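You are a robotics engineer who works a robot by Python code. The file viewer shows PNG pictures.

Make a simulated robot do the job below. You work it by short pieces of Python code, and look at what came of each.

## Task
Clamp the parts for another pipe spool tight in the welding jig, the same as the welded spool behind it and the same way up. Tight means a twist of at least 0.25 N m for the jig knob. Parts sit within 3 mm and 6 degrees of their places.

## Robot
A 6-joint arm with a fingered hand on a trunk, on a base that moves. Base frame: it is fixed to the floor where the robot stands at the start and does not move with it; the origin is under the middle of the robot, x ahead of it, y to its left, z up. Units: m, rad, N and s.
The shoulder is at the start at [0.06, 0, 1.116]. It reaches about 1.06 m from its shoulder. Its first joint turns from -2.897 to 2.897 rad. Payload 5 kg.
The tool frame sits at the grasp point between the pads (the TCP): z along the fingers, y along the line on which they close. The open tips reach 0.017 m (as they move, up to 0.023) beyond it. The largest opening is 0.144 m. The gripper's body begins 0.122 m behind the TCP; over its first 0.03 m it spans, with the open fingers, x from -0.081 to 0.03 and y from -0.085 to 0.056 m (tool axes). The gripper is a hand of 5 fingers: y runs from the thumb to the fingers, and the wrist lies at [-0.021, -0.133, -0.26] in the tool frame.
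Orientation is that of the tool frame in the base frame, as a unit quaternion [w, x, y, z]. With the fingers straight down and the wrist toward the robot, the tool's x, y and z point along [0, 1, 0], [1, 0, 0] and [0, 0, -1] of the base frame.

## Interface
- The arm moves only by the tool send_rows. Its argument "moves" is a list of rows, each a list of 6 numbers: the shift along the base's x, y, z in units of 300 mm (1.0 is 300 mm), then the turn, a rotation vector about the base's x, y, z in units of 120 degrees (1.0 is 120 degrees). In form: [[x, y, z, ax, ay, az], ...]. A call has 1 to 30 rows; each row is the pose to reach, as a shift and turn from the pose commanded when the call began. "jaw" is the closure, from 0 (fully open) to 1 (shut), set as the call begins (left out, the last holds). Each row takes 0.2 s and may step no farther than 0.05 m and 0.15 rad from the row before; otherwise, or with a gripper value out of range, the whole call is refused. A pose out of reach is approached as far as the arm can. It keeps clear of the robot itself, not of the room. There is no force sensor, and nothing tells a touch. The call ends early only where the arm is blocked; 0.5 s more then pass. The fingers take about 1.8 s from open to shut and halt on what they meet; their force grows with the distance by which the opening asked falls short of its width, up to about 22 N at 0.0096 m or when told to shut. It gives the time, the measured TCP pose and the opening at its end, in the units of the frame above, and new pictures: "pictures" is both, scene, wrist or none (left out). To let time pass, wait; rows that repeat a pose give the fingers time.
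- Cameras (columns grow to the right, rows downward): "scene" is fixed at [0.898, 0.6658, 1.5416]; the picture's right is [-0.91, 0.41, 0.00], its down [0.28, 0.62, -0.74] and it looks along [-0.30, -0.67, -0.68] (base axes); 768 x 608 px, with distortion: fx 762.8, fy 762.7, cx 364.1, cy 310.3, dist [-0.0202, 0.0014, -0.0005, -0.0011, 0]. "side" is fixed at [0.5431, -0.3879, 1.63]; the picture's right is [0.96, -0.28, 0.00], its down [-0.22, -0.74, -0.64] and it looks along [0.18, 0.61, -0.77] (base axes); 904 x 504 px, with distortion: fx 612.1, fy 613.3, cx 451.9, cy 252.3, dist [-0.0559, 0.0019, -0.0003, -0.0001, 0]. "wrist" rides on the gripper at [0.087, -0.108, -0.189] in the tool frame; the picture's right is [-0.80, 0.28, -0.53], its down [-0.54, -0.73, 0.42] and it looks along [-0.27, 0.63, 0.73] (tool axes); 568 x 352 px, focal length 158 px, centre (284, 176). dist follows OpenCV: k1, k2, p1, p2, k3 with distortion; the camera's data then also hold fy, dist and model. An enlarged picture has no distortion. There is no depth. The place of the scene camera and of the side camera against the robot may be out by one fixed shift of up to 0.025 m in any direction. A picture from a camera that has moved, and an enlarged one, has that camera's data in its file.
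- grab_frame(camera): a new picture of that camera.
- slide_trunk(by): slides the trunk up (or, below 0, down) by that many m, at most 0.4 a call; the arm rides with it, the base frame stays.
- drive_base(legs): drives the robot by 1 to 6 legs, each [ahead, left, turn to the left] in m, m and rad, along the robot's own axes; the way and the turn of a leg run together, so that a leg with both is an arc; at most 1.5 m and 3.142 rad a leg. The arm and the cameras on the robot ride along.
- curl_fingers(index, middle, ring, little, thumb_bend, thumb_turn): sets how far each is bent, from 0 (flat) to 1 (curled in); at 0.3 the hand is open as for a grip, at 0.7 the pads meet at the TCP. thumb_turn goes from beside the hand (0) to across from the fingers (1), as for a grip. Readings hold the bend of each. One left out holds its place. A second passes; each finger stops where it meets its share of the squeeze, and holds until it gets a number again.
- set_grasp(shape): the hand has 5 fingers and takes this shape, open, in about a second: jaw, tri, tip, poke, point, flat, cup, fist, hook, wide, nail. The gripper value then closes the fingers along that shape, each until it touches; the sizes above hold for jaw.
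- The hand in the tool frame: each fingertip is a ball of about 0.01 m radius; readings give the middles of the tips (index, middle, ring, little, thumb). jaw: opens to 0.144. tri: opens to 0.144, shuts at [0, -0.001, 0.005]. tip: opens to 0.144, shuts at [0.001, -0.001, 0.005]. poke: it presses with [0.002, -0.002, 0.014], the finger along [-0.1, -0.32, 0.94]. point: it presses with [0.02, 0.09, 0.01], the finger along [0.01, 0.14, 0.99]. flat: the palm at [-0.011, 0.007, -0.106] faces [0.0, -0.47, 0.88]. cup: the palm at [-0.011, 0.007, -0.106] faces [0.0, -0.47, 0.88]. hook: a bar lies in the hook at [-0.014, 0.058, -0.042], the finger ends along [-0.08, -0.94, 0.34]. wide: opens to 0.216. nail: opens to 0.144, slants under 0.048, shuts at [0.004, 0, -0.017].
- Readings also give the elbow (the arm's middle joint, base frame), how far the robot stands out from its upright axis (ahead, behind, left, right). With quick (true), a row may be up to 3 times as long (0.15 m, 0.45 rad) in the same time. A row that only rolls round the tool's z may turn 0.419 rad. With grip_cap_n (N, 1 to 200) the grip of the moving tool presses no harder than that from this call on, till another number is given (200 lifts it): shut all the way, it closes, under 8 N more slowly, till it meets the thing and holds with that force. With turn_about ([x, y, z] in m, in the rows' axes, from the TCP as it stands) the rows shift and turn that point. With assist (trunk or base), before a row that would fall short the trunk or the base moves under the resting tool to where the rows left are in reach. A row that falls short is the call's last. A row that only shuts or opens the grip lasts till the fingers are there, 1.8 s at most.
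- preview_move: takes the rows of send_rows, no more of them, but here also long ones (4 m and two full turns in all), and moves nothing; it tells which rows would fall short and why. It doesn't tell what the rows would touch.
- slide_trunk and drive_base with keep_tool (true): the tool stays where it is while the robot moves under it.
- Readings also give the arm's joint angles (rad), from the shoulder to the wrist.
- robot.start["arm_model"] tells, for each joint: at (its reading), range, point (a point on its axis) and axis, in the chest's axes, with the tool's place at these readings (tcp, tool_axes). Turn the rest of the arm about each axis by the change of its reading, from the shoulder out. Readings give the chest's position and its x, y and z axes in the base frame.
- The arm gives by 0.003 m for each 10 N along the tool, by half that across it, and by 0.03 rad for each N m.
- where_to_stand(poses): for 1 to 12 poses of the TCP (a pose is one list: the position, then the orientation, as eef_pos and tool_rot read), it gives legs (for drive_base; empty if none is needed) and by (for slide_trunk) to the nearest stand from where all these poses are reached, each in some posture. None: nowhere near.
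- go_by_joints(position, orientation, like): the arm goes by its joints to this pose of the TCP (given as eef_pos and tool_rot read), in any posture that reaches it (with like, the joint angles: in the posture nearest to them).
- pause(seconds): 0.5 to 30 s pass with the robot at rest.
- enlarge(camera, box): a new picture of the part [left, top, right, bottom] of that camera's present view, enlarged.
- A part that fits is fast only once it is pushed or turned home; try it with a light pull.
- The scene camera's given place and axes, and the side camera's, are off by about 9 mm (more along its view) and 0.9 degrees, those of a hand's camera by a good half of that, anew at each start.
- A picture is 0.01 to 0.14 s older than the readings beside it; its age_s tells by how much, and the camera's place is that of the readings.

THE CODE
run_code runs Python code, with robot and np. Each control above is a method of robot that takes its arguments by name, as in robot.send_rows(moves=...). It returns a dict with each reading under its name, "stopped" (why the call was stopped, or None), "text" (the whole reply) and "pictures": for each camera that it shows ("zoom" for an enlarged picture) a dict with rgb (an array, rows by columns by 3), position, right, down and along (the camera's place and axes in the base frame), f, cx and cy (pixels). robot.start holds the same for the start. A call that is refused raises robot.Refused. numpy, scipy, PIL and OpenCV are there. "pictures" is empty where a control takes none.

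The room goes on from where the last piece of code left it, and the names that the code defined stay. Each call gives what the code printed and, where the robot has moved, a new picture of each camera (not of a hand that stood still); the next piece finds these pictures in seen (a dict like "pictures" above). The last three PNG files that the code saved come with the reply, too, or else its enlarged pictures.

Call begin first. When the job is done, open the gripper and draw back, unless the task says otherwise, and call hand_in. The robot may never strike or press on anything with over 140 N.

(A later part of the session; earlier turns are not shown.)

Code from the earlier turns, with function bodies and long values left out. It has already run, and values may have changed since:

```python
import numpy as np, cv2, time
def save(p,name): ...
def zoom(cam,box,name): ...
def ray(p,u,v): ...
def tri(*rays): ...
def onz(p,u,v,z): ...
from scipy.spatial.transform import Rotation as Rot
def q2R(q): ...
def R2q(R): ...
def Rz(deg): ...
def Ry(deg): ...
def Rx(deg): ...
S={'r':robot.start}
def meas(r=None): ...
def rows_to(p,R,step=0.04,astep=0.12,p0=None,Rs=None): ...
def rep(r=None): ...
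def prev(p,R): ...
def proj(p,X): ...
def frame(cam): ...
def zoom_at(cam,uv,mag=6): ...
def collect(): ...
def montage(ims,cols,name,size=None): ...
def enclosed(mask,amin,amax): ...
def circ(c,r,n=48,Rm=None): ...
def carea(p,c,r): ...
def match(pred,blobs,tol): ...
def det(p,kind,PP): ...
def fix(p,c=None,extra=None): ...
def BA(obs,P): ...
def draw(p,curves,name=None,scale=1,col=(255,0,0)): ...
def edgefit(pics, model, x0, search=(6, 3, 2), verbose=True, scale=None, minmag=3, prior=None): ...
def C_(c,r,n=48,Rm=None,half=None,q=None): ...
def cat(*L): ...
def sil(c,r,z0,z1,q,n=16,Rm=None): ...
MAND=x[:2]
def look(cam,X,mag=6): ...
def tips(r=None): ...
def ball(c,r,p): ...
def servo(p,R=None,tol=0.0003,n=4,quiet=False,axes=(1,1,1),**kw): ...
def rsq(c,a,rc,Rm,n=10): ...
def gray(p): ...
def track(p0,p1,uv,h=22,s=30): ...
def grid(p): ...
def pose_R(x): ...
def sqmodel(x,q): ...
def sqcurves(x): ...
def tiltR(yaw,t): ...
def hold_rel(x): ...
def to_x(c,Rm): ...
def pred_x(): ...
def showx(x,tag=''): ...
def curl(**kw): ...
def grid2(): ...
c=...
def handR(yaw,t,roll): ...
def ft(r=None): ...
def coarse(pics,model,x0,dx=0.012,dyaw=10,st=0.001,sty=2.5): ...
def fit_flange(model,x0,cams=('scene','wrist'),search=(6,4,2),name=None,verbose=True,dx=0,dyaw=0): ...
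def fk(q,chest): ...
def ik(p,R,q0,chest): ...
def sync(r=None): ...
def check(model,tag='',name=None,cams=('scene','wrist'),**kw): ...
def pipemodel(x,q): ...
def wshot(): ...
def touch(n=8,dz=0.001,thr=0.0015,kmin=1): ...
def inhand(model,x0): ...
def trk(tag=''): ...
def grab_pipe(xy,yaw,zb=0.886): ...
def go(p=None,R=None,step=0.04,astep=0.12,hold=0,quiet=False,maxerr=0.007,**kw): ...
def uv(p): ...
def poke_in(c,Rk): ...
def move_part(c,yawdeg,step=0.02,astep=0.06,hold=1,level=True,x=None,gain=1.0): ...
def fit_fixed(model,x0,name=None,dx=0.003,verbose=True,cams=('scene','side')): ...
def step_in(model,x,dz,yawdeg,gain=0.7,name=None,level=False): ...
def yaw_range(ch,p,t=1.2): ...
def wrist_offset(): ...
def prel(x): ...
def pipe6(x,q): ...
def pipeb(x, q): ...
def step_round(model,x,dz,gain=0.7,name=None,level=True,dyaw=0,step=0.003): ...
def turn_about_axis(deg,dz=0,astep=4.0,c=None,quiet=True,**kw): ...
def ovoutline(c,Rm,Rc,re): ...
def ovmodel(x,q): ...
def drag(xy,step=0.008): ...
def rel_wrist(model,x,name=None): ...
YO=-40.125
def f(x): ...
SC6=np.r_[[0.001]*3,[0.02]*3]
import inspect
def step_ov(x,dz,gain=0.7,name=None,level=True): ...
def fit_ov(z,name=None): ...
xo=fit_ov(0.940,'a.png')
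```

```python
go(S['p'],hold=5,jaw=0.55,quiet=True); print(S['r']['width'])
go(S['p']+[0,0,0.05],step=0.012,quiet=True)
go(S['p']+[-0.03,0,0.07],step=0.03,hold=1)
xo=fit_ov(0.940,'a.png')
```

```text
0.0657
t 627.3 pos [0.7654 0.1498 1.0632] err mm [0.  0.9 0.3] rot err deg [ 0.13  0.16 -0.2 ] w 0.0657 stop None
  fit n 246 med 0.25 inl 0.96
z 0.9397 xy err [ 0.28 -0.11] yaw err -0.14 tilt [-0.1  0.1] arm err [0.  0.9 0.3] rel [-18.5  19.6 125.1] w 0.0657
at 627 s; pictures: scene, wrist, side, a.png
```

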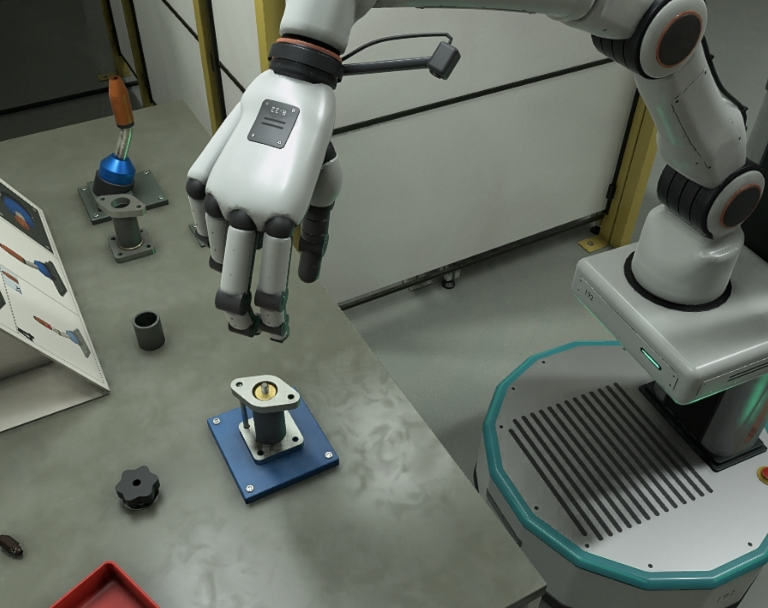

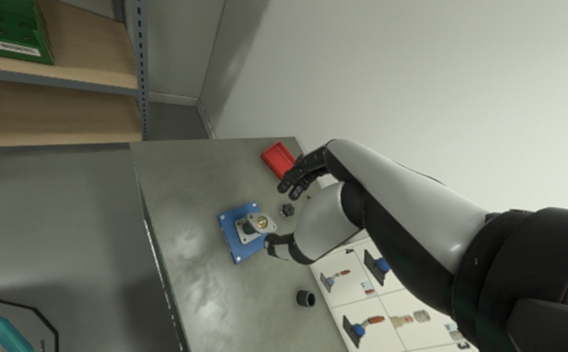

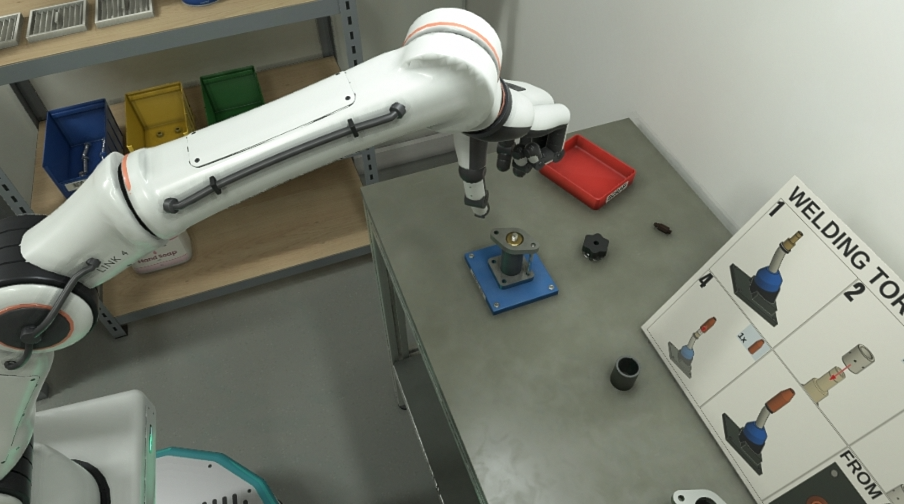

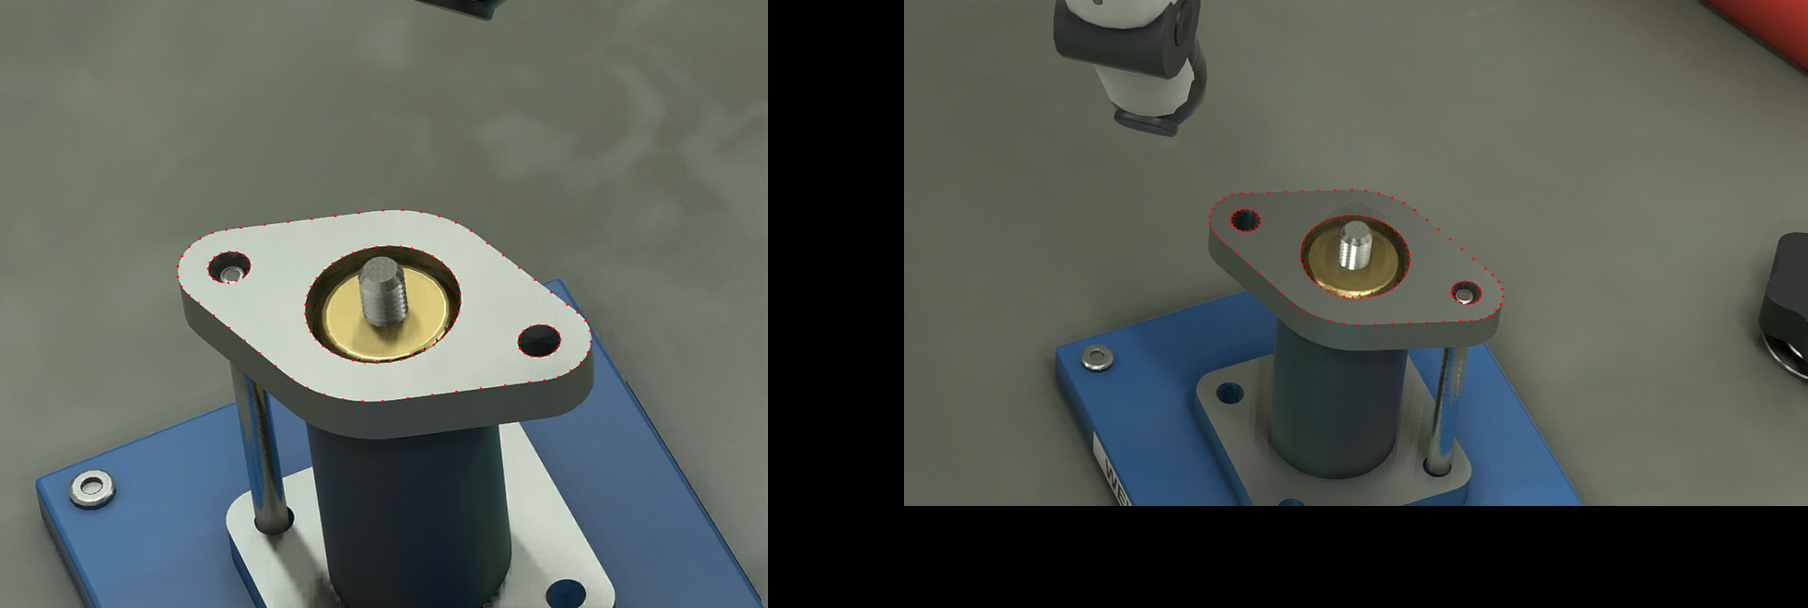

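```python
K0=np.array([0.9473,0.1572,0.8708])
kp=[look(c,K0-[0,0,0.008],m) for c,m in (('scene',9),('side',9))]
for p in kp: print(np.asarray(p['rgb']).shape, p['f'])
montage([np.asarray(p['rgb']) for p in kp],2,'a.png')
```

```text
(608, 768, 3) 6757.4
(506, 904, 3) 5475.0
at 627 s; pictures: a.png
```

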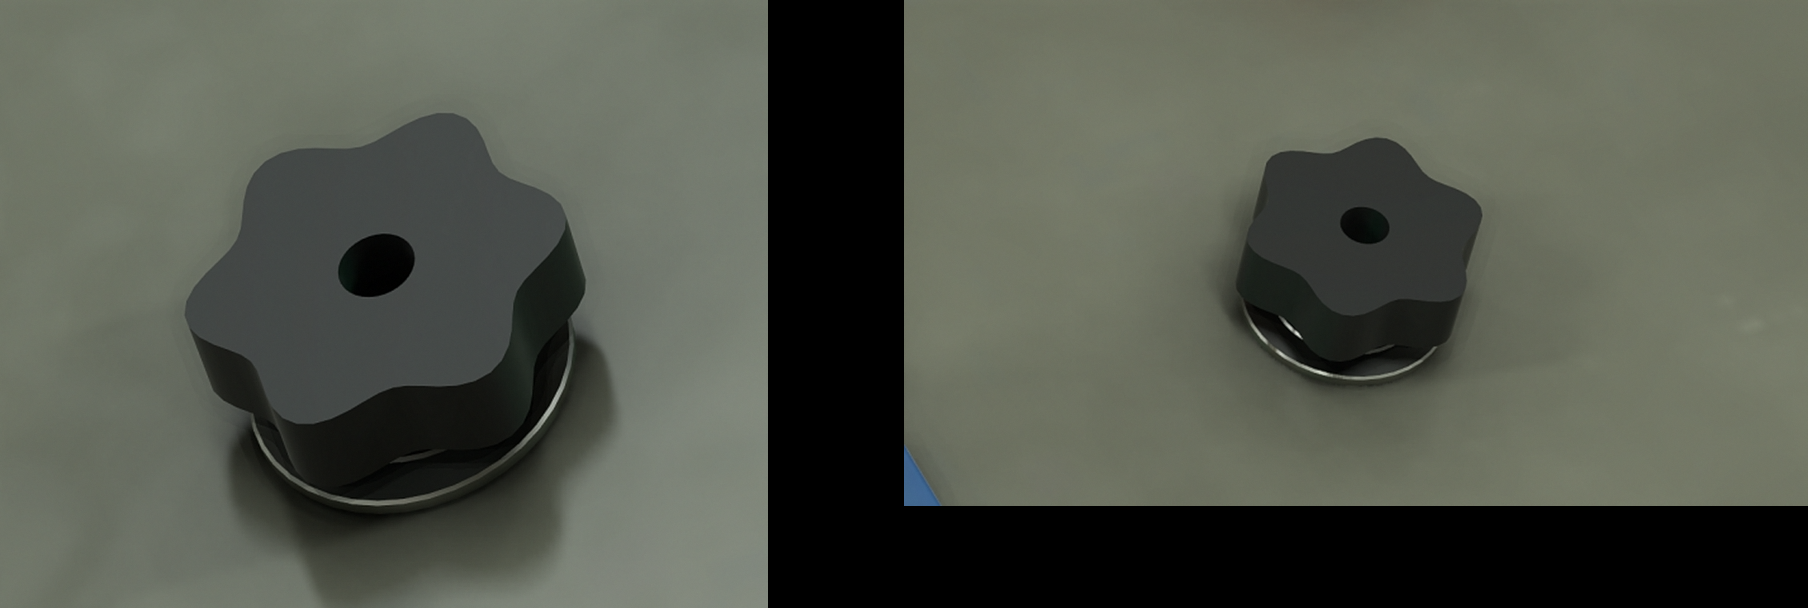

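```python
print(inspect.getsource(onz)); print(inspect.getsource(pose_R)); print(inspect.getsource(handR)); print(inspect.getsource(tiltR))
q0,q1=fix(kp[0]),fix(kp[1])
pts=np.array([[447,113],[562,208],[497,367],[300,423],[186,307],[265,160]]); val=np.array([[497,170],[517,295],[395,388],[250,358],[240,240],[358,147]])
Pt=np.array([onz(q0,u,0.8708) for u in pts]); Pv=np.array([onz(q0,u,0.8708) for u in val])
c=Pt.mean(0); print(c, np.linalg.norm(Pt-c,axis=1), np.rad2deg(np.arctan2(*(Pt-c)[:,1::-1].T)))
print(np.linalg.norm(Pv-c,axis=1), np.rad2deg(np.arctan2(*(Pv-c)[:,1::-1].T)))
```

```text
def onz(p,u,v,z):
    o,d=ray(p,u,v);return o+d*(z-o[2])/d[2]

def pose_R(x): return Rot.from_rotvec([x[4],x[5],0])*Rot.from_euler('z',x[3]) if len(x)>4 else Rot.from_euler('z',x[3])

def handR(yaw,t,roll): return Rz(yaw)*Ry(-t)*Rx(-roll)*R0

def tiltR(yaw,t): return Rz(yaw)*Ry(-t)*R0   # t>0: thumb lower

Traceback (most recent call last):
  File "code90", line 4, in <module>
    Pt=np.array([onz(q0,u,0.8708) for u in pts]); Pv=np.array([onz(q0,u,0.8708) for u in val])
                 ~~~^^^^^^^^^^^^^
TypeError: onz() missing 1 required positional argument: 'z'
at 627 s; pictures: none, as the robot has not moved
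```

```python
Pt=np.array([onz(q0,*u,0.8708) for u in pts]); Pv=np.array([onz(q0,*u,0.8708) for u in val])
c=Pt.mean(0); print(c, np.linalg.norm(Pt-c,axis=1), np.rad2deg(np.arctan2(*(Pt-c)[:,1::-1].T)))
print(np.linalg.norm(Pv-c,axis=1), np.rad2deg(np.arctan2(*(Pv-c)[:,1::-1].T)))
def star(c,Rm,a,b,n=120,dz=0):
    t=np.linspace(0,2*np.pi,n,endpoint=False); r=a+b*np.cos(6*t); dr=-6*b*np.sin(6*t)
    P=np.c_[r*np.cos(t),r*np.sin(t),0*t+dz]; T=np.c_[dr*np.cos(t)-r*np.sin(t),dr*np.sin(t)+r*np.cos(t),0*t]; T/=np.linalg.norm(T,axis=1)[:,None]
    return c+Rm.apply(P),Rm.apply(T),np.ones(n,bool)
def km_free(x,q):
    Rm=Rot.from_euler('z',x[3]); c=np.array(x[:3])
    return cat(star(c,Rm,x[4],x[5]),C_(c,x[6],24,Rm))
y0=np.angle(np.exp(6j*np.arctan2(*(Pt-c)[:,1::-1].T)).sum())/6
xf=edgefit(kp,km_free,[*c[:2],0.8708,y0,0.0205,0.002,0.0043],search=(8,5,3,2),scale=[.001]*3+[.02]+[.001]*3,minmag=2)
print(np.round(xf,5),np.rad2deg(xf[3]))
ims=[]
for p in kp:
    q=fix(p); Rm=Rot.from_euler('z',xf[3])
    im=draw(p,[km_free(xf,q)[0],star(xf[:3],Rm,xf[4],xf[5],dz=-0.012)[0],circ([*xf[:2],0.848],0.02)]); ims.append(im)
montage(ims,2,'a.png')
```

```text
[0.9472 0.1568 0.8708] [0.0214 0.0216 0.0224 0.0223 0.0217 0.0217] [-123.5798  176.9565  116.4415   56.4721   -6.4642  -64.3926]
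[0.0172 0.018  0.0183 0.0177 0.017  0.0171] [-155.0443  141.7457   85.577    25.1696  -33.4256  -93.7203]
  fit n 280 med 0.24 inl 0.97
[ 0.9473  0.1571  0.8706 -0.0881  0.0198  0.0021  0.0044] -5.049361949505089
at 627 s; pictures: a.png
```

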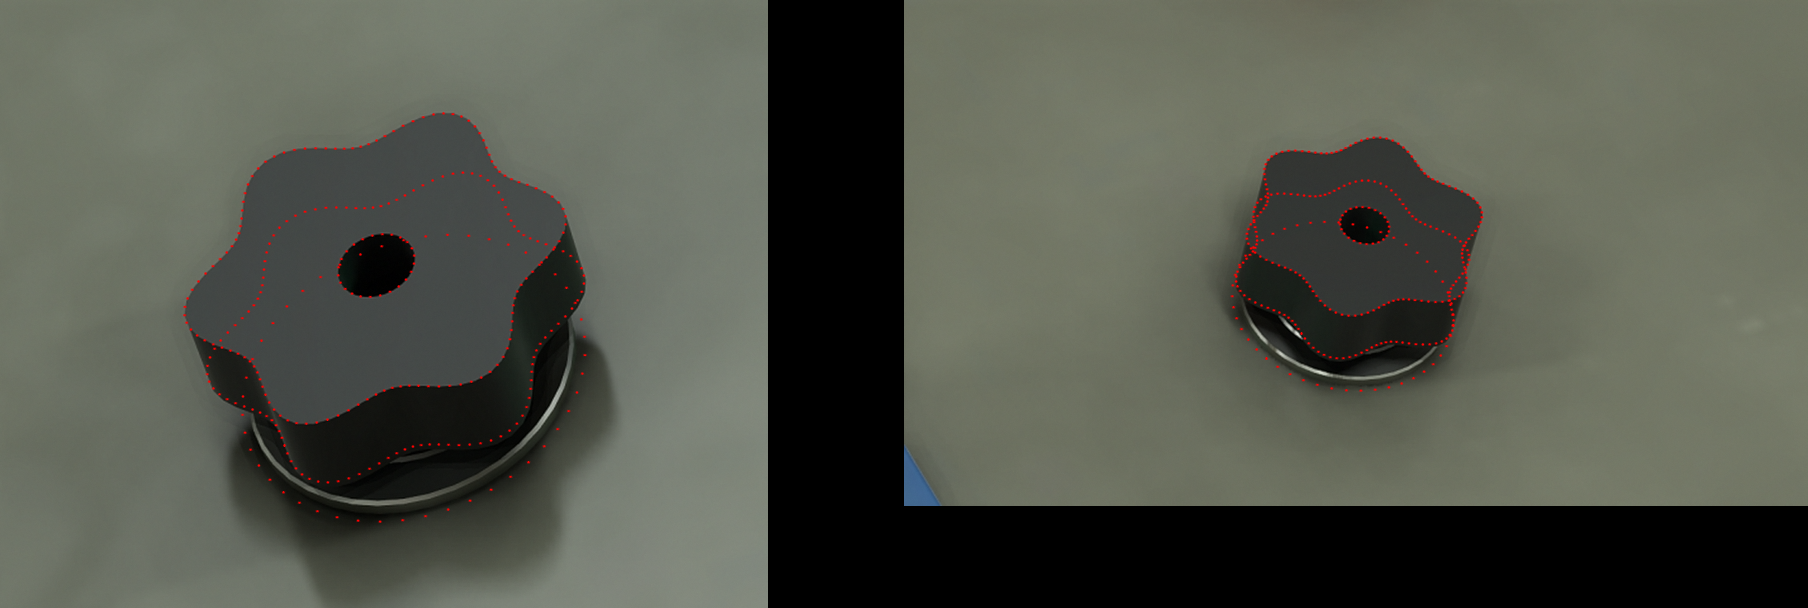

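```python
KA,KB,KH=0.0198,0.0021,0.0044
def knmodel(x,q):
    Rm=pose_R(x); c=np.array(x[:3])
    return cat(star(c,Rm,KA,KB),C_(c,KH,24,Rm))
xk=np.r_[xf[:4],0,0]
print(S['r']['text'])
```

```text
time_s: 627.3
eef_pos: [0.7654, 0.1498, 1.0632]
tool_rot: [0.026, 0.39, 0.92, 0.004]
width: 0.0657
shape: tri
bend: [0.52, 0.52, 0.95, 0.96, 0.51, 1.0]
fingertips: [[0.0127, 0.0417, 0.0047], [-0.0119, 0.0431, 0.0054], [-0.0363, -0.0101, -0.078], [-0.0507, -0.0114, -0.0876], [-0.0001, -0.0429, 0.0039]]
joint angles: [-0.072, 0.539, 0.0, 0.824, -0.016, 1.463, -1.161]
elbow: [0.2809, 0.0136, 1.1979]
joints allow a turn about the tool's z of: [1.745, -0.349]
trunk travel left (down, up): [-0.325, 0.265]
robot x, y, heading: [0.0024, -0.0042, 0.003]
stands out: [0.845, 0.319, 0.319, 0.319]
chest position: [0.0044, 0.0004, 0.9142]
chest axes: [[1.0, -0.0001, -0.0015], [0.0001, 1.0, -0.0006], [0.0015, 0.0006, 1.0]]
at 627 s; pictures: none, as the robot has not moved
```

```python
import re
print([k for k in S['r'].keys()])
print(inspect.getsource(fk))
for dx in (0,0.05,0.1,0.15,0.2):
  for dy in (0,0.15):
    for cz in (0.914,1.0):
        ch=(np.array([0.0044+dx,dy,cz]),Rot.identity())
        try:
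            print(dx,dy,cz,'jig',yaw_range(ch,[*MAND,0.965]),'knob',yaw_range(ch,[0.9473,0.157,0.87]),'knob up',yaw_range(ch,[0.9473,0.157,0.99]))
        except Exception as e: print(e); raise
```

```text
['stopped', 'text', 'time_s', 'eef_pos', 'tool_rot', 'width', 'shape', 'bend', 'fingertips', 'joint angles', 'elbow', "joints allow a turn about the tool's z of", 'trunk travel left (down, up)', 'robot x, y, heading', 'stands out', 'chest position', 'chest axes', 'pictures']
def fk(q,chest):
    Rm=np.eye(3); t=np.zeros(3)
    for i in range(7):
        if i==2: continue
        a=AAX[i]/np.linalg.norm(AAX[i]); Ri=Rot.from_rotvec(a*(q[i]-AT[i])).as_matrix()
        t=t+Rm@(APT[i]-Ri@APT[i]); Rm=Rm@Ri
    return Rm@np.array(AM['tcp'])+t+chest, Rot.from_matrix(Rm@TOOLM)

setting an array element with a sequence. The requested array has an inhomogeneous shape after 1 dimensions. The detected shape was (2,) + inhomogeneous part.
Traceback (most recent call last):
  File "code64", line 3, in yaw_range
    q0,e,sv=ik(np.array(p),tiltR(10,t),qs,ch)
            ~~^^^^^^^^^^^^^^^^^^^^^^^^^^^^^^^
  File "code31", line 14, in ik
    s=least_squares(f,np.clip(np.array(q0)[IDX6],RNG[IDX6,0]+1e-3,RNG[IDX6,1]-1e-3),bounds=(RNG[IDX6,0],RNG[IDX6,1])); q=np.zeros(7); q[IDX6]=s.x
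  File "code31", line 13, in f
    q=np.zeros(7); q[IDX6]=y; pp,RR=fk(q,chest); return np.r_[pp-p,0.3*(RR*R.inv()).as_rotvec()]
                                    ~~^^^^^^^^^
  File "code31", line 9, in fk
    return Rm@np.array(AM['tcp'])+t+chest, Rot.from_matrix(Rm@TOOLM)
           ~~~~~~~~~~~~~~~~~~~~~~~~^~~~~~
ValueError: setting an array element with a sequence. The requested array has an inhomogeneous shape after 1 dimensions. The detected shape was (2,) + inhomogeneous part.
at 627 s; pictures: none, as the robot has not moved
```

```python
for dx in (0,0.05,0.1,0.15,0.2):
  for dy in (0,0.15):
    for cz in (0.914,1.0):
        ch=np.array([0.0044+dx,dy,cz])
        print(dx,dy,cz,'jig',yaw_range(ch,[*MAND,0.965]),'knob',yaw_range(ch,[0.9473,0.157,0.87]),'knob up',yaw_range(ch,[0.9473,0.157,0.99]))
```

```text
0 0 0.914 jig ([50, -50], np.float64(0.082)) knob ([10, 10], np.float64(0.0)) knob up ([10, 10], np.float64(0.0))
0 0 1.0 jig ([70, -60], np.float64(0.092)) knob ([10, 10], np.float64(0.0)) knob up ([10, 10], np.float64(0.0))
0 0.15 0.914 jig ([50, -60], np.float64(0.084)) knob ([10, 10], np.float64(0.0)) knob up ([10, 10], np.float64(0.0))
0 0.15 1.0 jig ([60, -80], np.float64(0.089)) knob ([10, 10], np.float64(0.026)) knob up ([10, 10], np.float64(0.0))
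0.05 0 0.914 jig ([80, -60], np.float64(0.095)) knob ([20, -10], np.float64(0.052)) knob up ([10, 10], np.float64(0.0))
0.05 0 1.0 jig ([90, -80], np.float64(0.081)) knob ([30, -30], np.float64(0.067)) knob up ([10, 10], np.float64(0.041))
0.05 0.15 0.914 jig ([70, -80], np.float64(0.096)) knob ([20, -30], np.float64(0.058)) knob up ([10, 10], np.float64(0.0))
0.05 0.15 1.0 jig ([80, -100], np.float64(0.082)) knob ([30, -50], np.float64(0.07)) knob up ([10, -20], np.float64(0.049))
0.1 0 0.914 jig ([100, -80], np.float64(0.096)) knob ([50, -40], np.float64(0.079)) knob up ([20, -10], np.float64(0.052))
0.1 0 1.0 jig ([110, -90], np.float64(0.073)) knob ([60, -50], np.float64(0.08)) knob up ([40, -40], np.float64(0.073))
0.1 0.15 0.914 jig ([90, -100], np.float64(0.097)) knob ([40, -60], np.float64(0.081)) knob up ([20, -30], np.float64(0.058))
0.1 0.15 1.0 jig ([100, -110], np.float64(0.075)) knob ([50, -70], np.float64(0.076)) knob up ([40, -50], np.float64(0.077))
0.15 0 0.914 jig ([110, -90], np.float64(0.089)) knob ([70, -60], np.float64(0.089)) knob up ([50, -40], np.float64(0.077))
0.15 0 1.0 jig ([120, -110], np.float64(0.066)) knob ([80, -70], np.float64(0.066)) knob up ([70, -60], np.float64(0.09))
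0.15 0.15 0.914 jig ([100, -110], np.float64(0.092)) knob ([70, -80], np.float64(0.087)) knob up ([50, -60], np.float64(0.08))
0.15 0.15 1.0 jig ([110, -130], np.float64(0.07)) knob ([70, -90], np.float64(0.066)) knob up ([60, -70], np.float64(0.091))
0.2 0 0.914 jig ([120, -100], np.float64(0.084)) knob ([90, -80], np.float64(0.079)) knob up ([70, -60], np.float64(0.092))
0.2 0 1.0 jig ([120, -120], np.float64(0.061)) knob ([100, -90], np.float64(0.054)) knob up ([90, -70], np.float64(0.088))
0.2 0.15 0.914 jig ([100, -120], np.float64(0.087)) knob ([90, -100], np.float64(0.079)) knob up ([70, -80], np.float64(0.094))
0.2 0.15 1.0 jig ([110, -140], np.float64(0.066)) knob ([90, -110], np.float64(0.056)) knob up ([80, -90], np.float64(0.088))
at 627 s; pictures: none, as the robot has not moved
```

```python
go([0.76,0.157,1.06],tiltR(-5,1.2),hold=1)
r=robot.drive_base(legs=[[0.15,0,0]]); sync(r); print(r['text'])
```

```text
t 629.7 pos [0.7599 0.159  1.0601] err mm [-0.1  2.   0.1] rot err deg [-0.18  0.15 -0.03] w 0.0656 stop None
time_s: 631.4
eef_pos: [0.9123, 0.1567, 1.0595]
tool_rot: [0.008, 0.737, 0.676, 0.005]
width: 0.0656
shape: tri
bend: [0.52, 0.52, 0.95, 0.96, 0.51, 1.0]
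fingertips: [[0.0127, 0.0417, 0.0047], [-0.0119, 0.0431, 0.0054], [-0.0363, -0.0101, -0.078], [-0.0507, -0.0114, -0.0876], [-0.0001, -0.0429, 0.0039]]
joint angles: [-0.258, 0.407, 0.0, 1.028, -0.593, 1.278, 0.033]
elbow: [0.3836, 0.0425, 1.2244]
trunk travel left (down, up): [-0.324, 0.266]
robot x, y, heading: [0.1587, 0.0031, -0.0]
stands out: [0.85, 0.319, 0.319, 0.319]
chest position: [0.1545, 0.0013, 0.9145]
chest axes: [[1.0, -0.0001, -0.0014], [0.0001, 1.0, -0.0008], [0.0014, 0.0008, 1.0]]
at 631 s; pictures: scene, wrist, side
```

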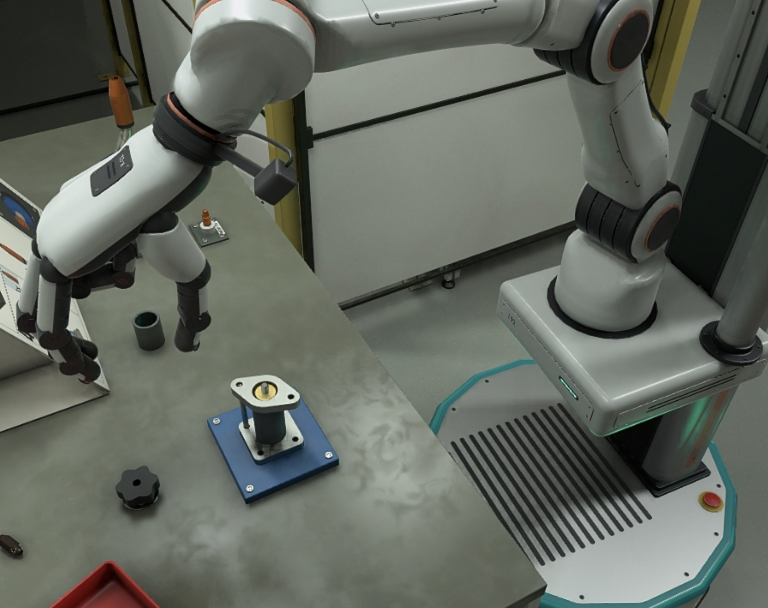

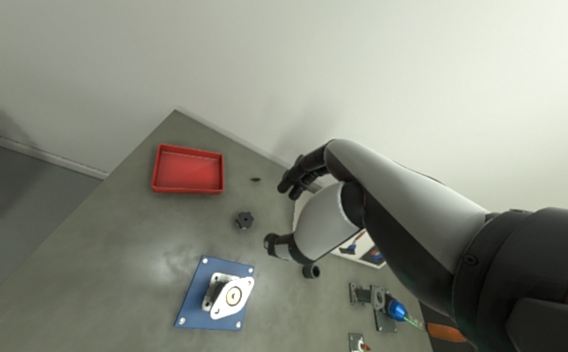

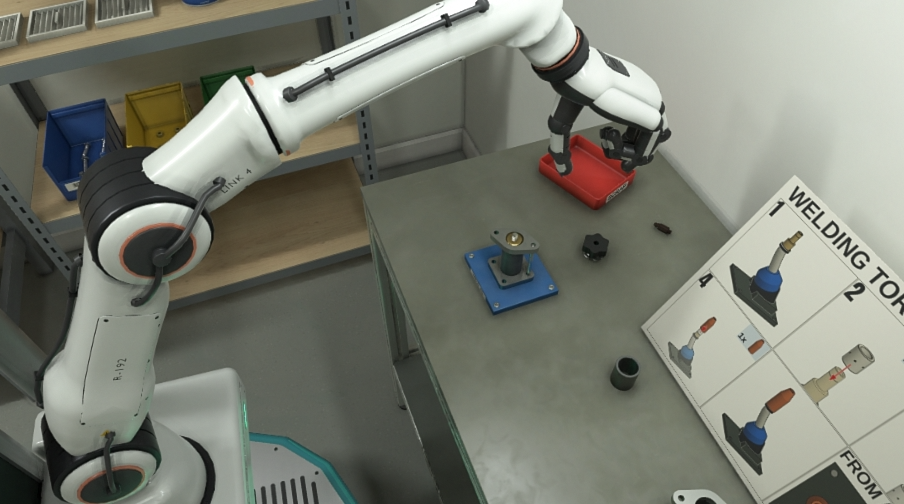

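```python
Rk=tiltR(-5,1.2)
go([0.9473,0.1571,0.97],Rk,quiet=True)
go([0.9473,0.1571,0.90],Rk,step=0.02,hold=1)
pics=[look(c,[0.9473,0.1571,0.88],5) for c in ('scene','side')]
T=tips()[[0,1,4]]; print(T)
montage([draw(p,[ball(t,0.009,fix(p)) if False else circ(t,0.009) for t in T]+[knmodel(xk,fix(p))[0]]) for p in pics],2,'a.png')
```

```text
t 633.7 pos [0.9465 0.1572 0.9019] err mm [-0.8  0.1  1.9] rot err deg [-0.18  0.15  0.05] w 0.0656 stop None
[[0.9892 0.1662 0.8979]
 [0.9885 0.1416 0.8973]
 [0.9038 0.1608 0.8972]]
at 634 s; pictures: scene, wrist, side, a.png
```

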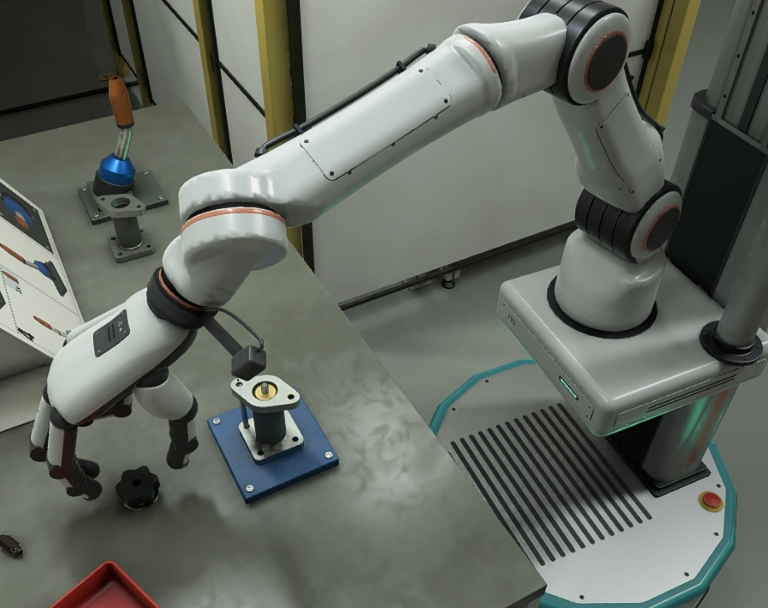

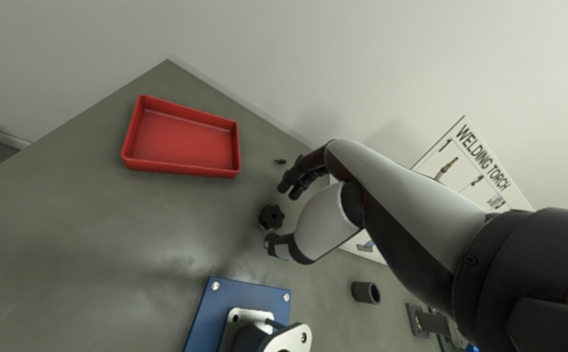

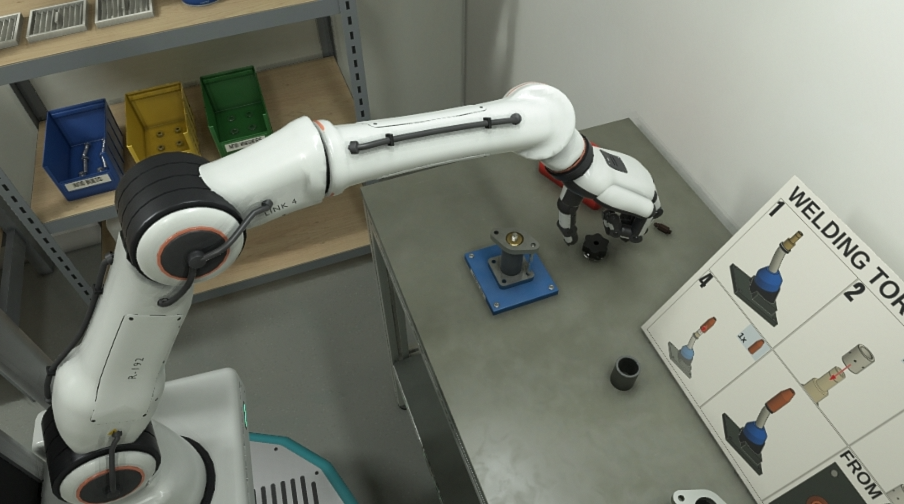

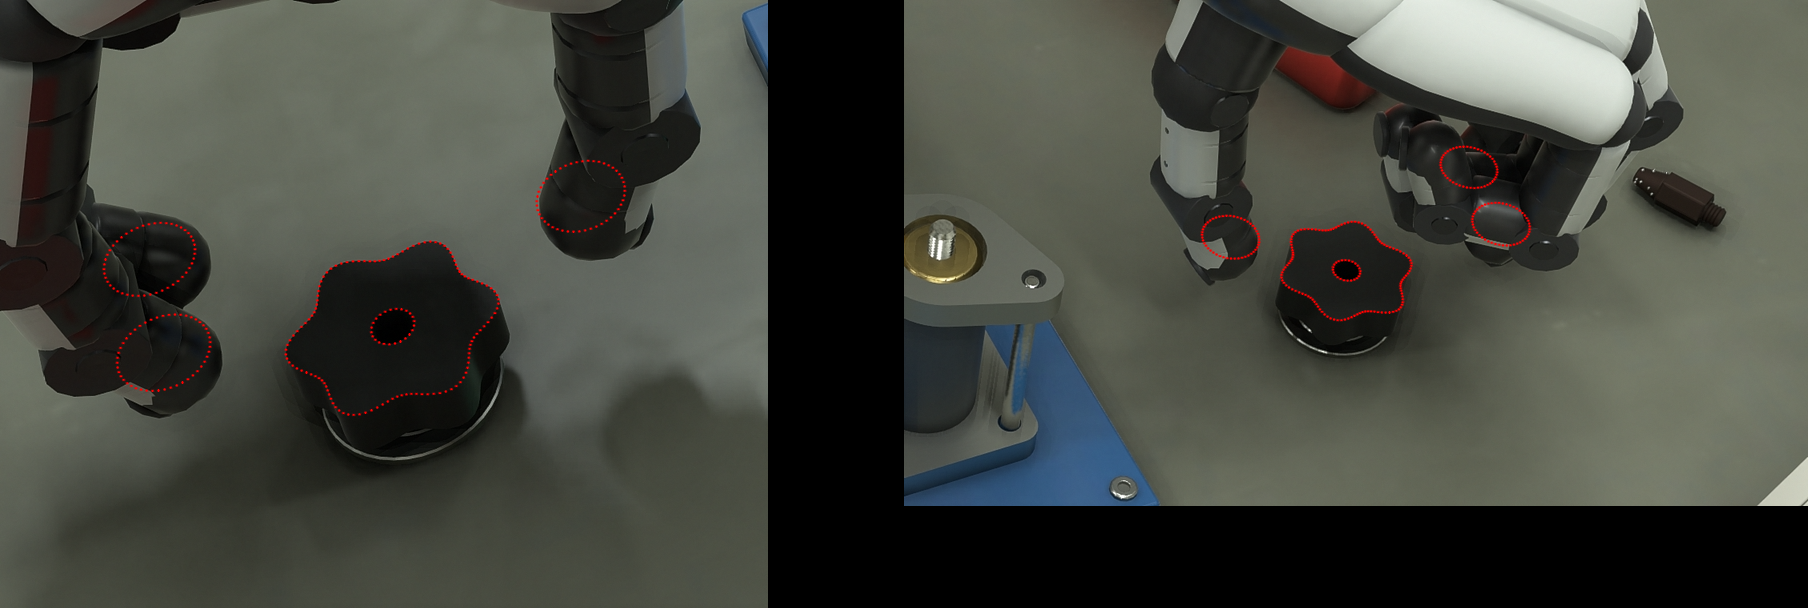

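```python
pw=look('wrist',xk[:3],6)
xw=coarse([pw],knmodel,xk,0.004,0,st=0.0005)
xw=edgefit([pw],knmodel,xw,search=(5,3,2),scale=SC6,minmag=2,prior=lambda y: np.r_[(y[2]-0.8706)*3000,y[4]*200,y[5]*200]); showx(xw); print((xw-xk)[:3]*1000)
draw(pw,[knmodel(xw,fix(pw))[0]],'a.png')
```

```text
fit n 139 med 0.24 inl 0.96
 [0.9491 0.1581 0.8706] yaw,tilt [-5.17 -0.02  0.11] w 0.0656
[ 1.8099  1.0351 -0.0456]
at 634 s; pictures: a.png
```

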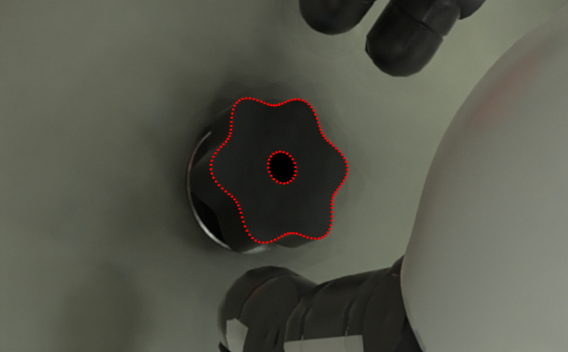

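```python
pg=np.r_[xk[:2],0.870]-Rk.apply([0.0004,0.0033,0])*[1,1,0]+[0.0004,0.0003,0]
go(pg+[0,0,0.01],Rk,step=0.012,quiet=True)
go(pg,Rk,step=0.005,hold=1)
go(S['p'],hold=8,jaw=1,grip_cap_n=10); ft()
def fit_k(x0,name=None,cams=('scene','side'),search=(8,5,3,2),verbose=True):
    pics=[look(c,x0[:3],6) for c in cams]
    x=edgefit(pics,knmodel,x0,search=search,scale=SC6,minmag=2,verbose=verbose)
    if name: montage([draw(p,[knmodel(x,fix(p))[0]]) for p in pics],2,name)
    return x
x=fit_k(xk,'a.png'); showx(x); hold_rel(x); print(S['rel'][0])
```

```text
t 635.4 pos [0.9421 0.158  0.8692] err mm [-2.3  0.7 -0.8] rot err deg [-0.1   0.23  0.13] w 0.0656 stop None
t 638.6 pos [0.9422 0.1579 0.8695] err mm [-2.2  0.6 -0.5] rot err deg [-0.1   0.23 -0.11] w 0.0306 stop None
w 0.0306 [0.61, 0.62, 1.0, 1.0, 0.61, 1.0] [[0.013, 0.0253, 0.0057], [-0.0119, 0.0249, 0.006], [0.0, -0.0298, 0.0039]]
  fit n 250 med 0.25 inl 0.96
 [0.9446 0.1564 0.8707] yaw,tilt [-3.5  -0.07  0.45] w 0.0306
[-0.0013  0.0026 -0.0012]
at 639 s; pictures: scene, wrist, side, a.png
```

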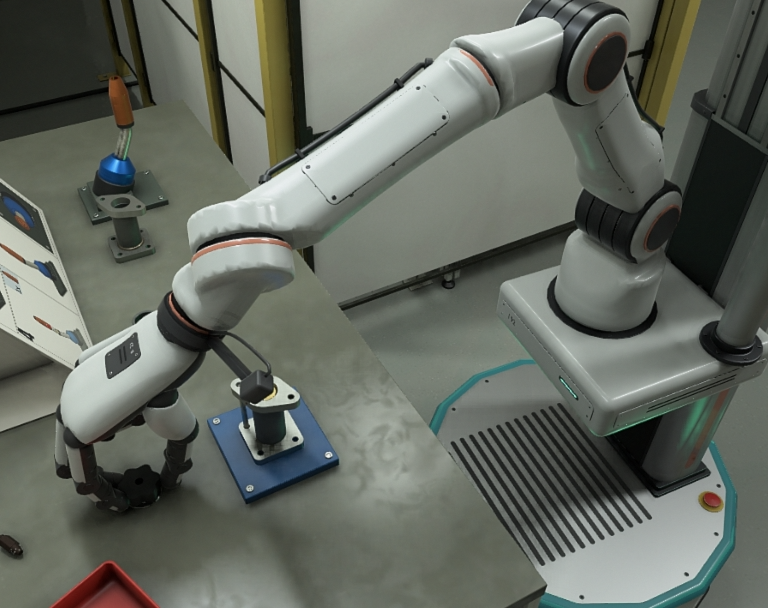

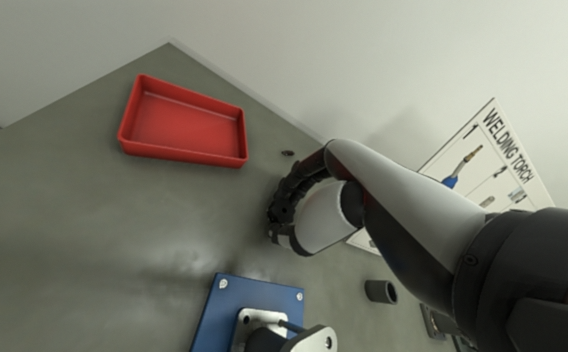

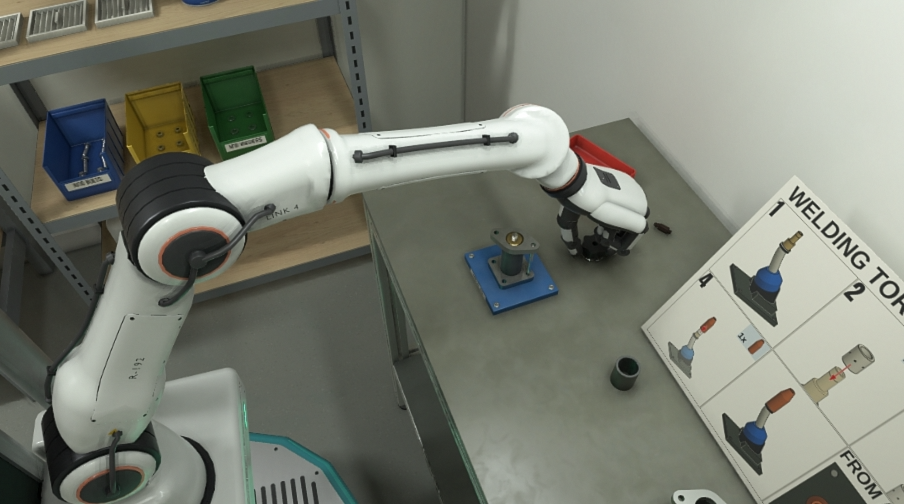

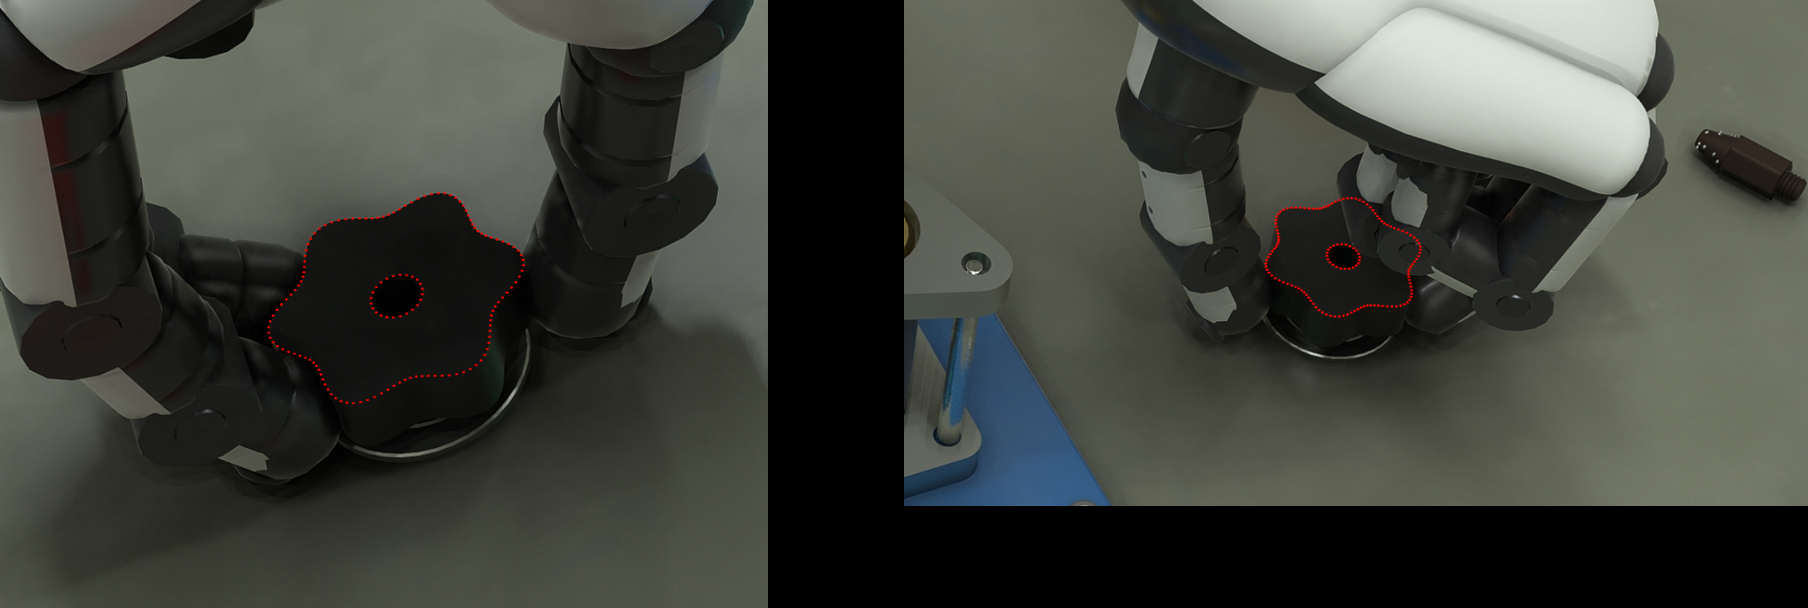

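```python
go(S['p']+[0,0,0.012],step=0.004,hold=2,grip_cap_n=13); ft()
x=fit_k(pred_x(),'a.png'); showx(x); hold_rel(x); print(S['rel'][0])
```

```text
t 639.7 pos [0.9448 0.1576 0.8823] err mm [0.4 0.3 0.3] rot err deg [-0.02  0.15  0.22] w 0.0319 stop None
w 0.0319 [0.62, 0.62, 1.0, 1.0, 0.6, 1.0] [[0.0133, 0.0237, 0.0051], [-0.0127, 0.0241, 0.0038], [0.001, -0.0283, 0.0039]]
  fit n 240 med 0.24 inl 0.95
 [0.9448 0.157  0.8828] yaw,tilt [-4.86  0.2   0.84] w 0.0319
[-0.0006  0.0001 -0.0005]
at 640 s; pictures: scene, wrist, side, a.png
```

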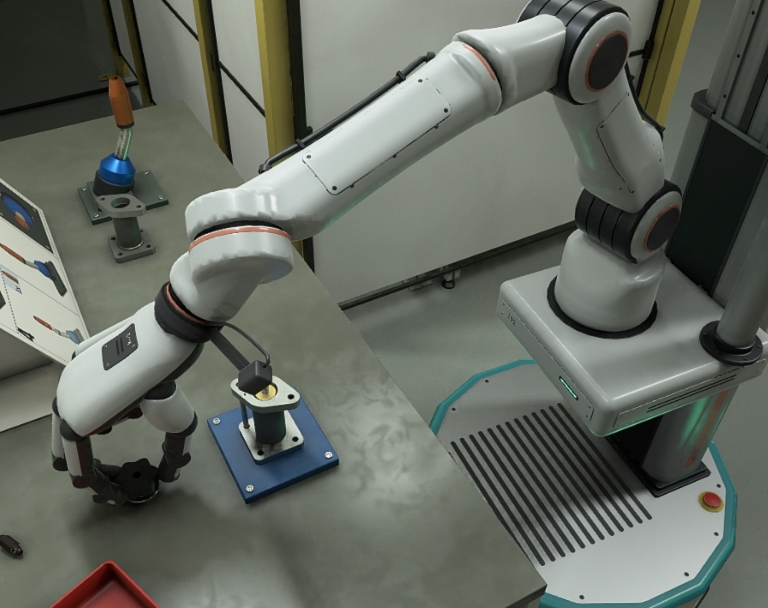

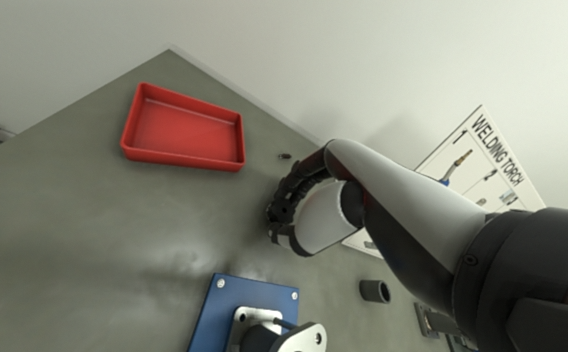

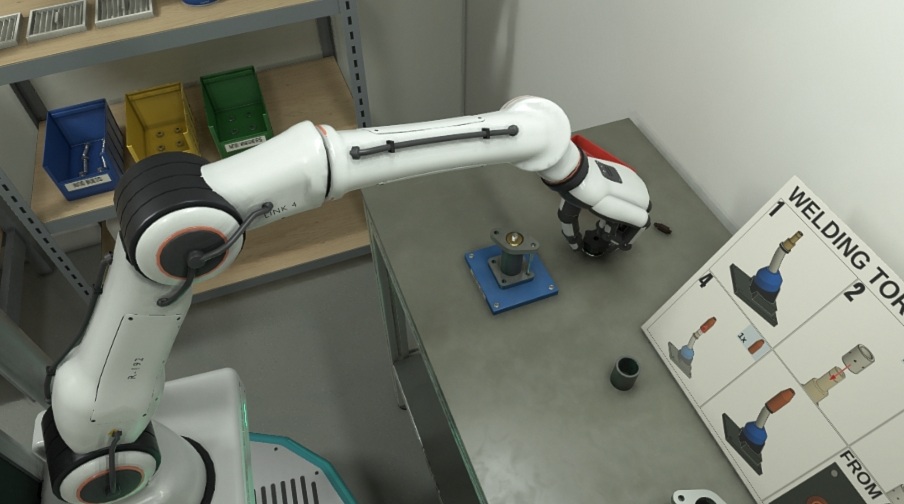

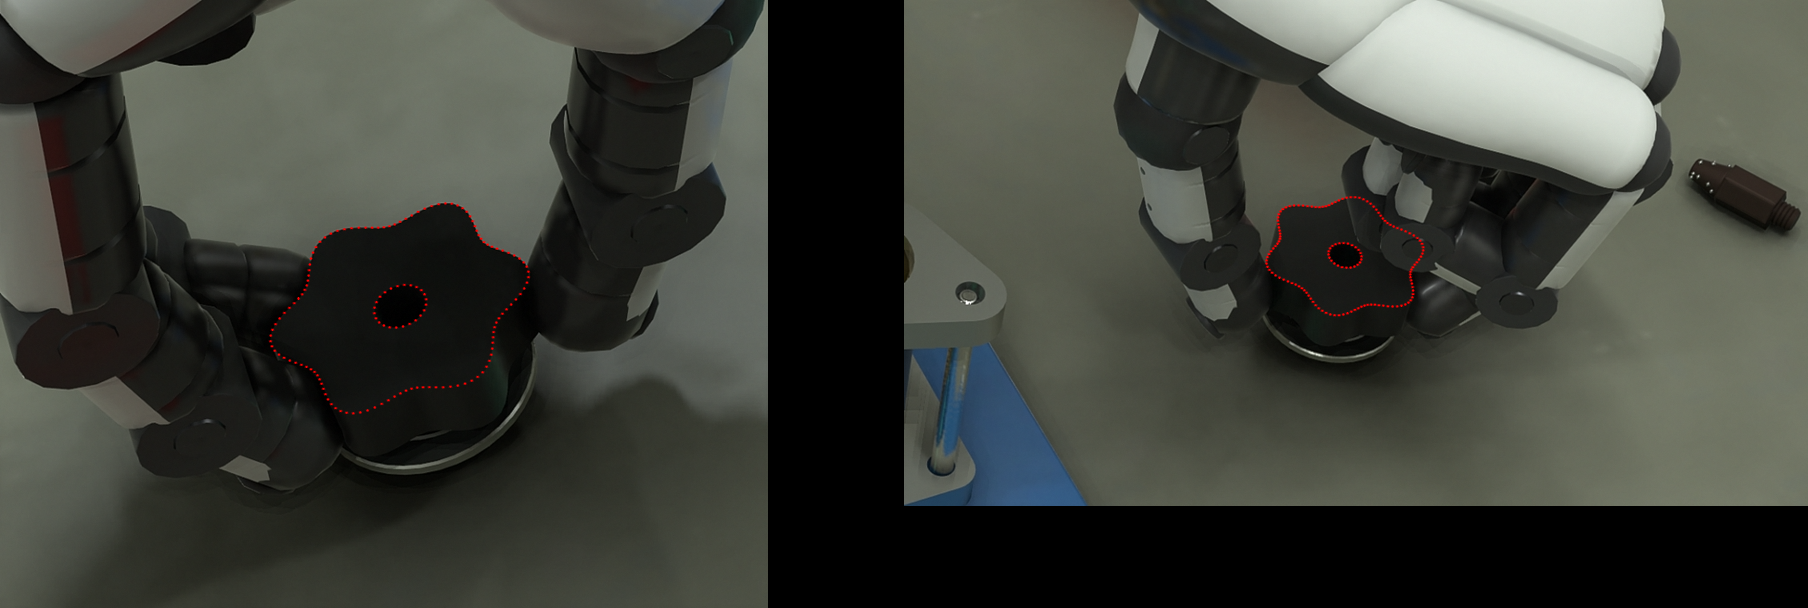

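```python
go([S['p'][0],S['p'][1],0.998],step=0.015,quiet=True)
x=fit_k(pred_x()); showx(x); hold_rel(x); print(S['rel'][0]); ft()
move_part([*MAND,0.995],25,x=x,step=0.015)
x=fit_k(pred_x(),'a.png'); showx(x); hold_rel(x); print(S['rel'][0]); ft(); rep()
```

```text
fit n 231 med 0.3 inl 0.9
 [0.9448 0.1571 0.9988] yaw,tilt [-4.57  0.14 -0.17] w 0.0307
[-0.0016  0.0011 -0.    ]
w 0.0307 [0.62, 0.62, 1.0, 1.0, 0.61, 1.0] [[0.0119, 0.0246, 0.0059], [-0.0127, 0.0228, 0.0049], [0.0003, -0.0294, 0.0034]]
  fit n 223 med 0.24 inl 0.93
 [0.7976 0.1489 0.9946] yaw,tilt [25.53 -0.3   0.3 ] w 0.0298
[ 0.0003  0.0021 -0.0003]
w 0.0298 [0.62, 0.62, 1.0, 1.0, 0.61, 1.0] [[0.0119, 0.0246, 0.0059], [-0.0124, 0.0245, 0.0053], [-0.0007, -0.0279, 0.0042]]
t 644.1 pos [0.7959 0.1477 0.9943] err mm [-1.4 -0.5  0.1] rot err deg [0.23 0.13 0.03] w 0.0298 stop None
at 644 s; pictures: scene, wrist, side, a.png
```

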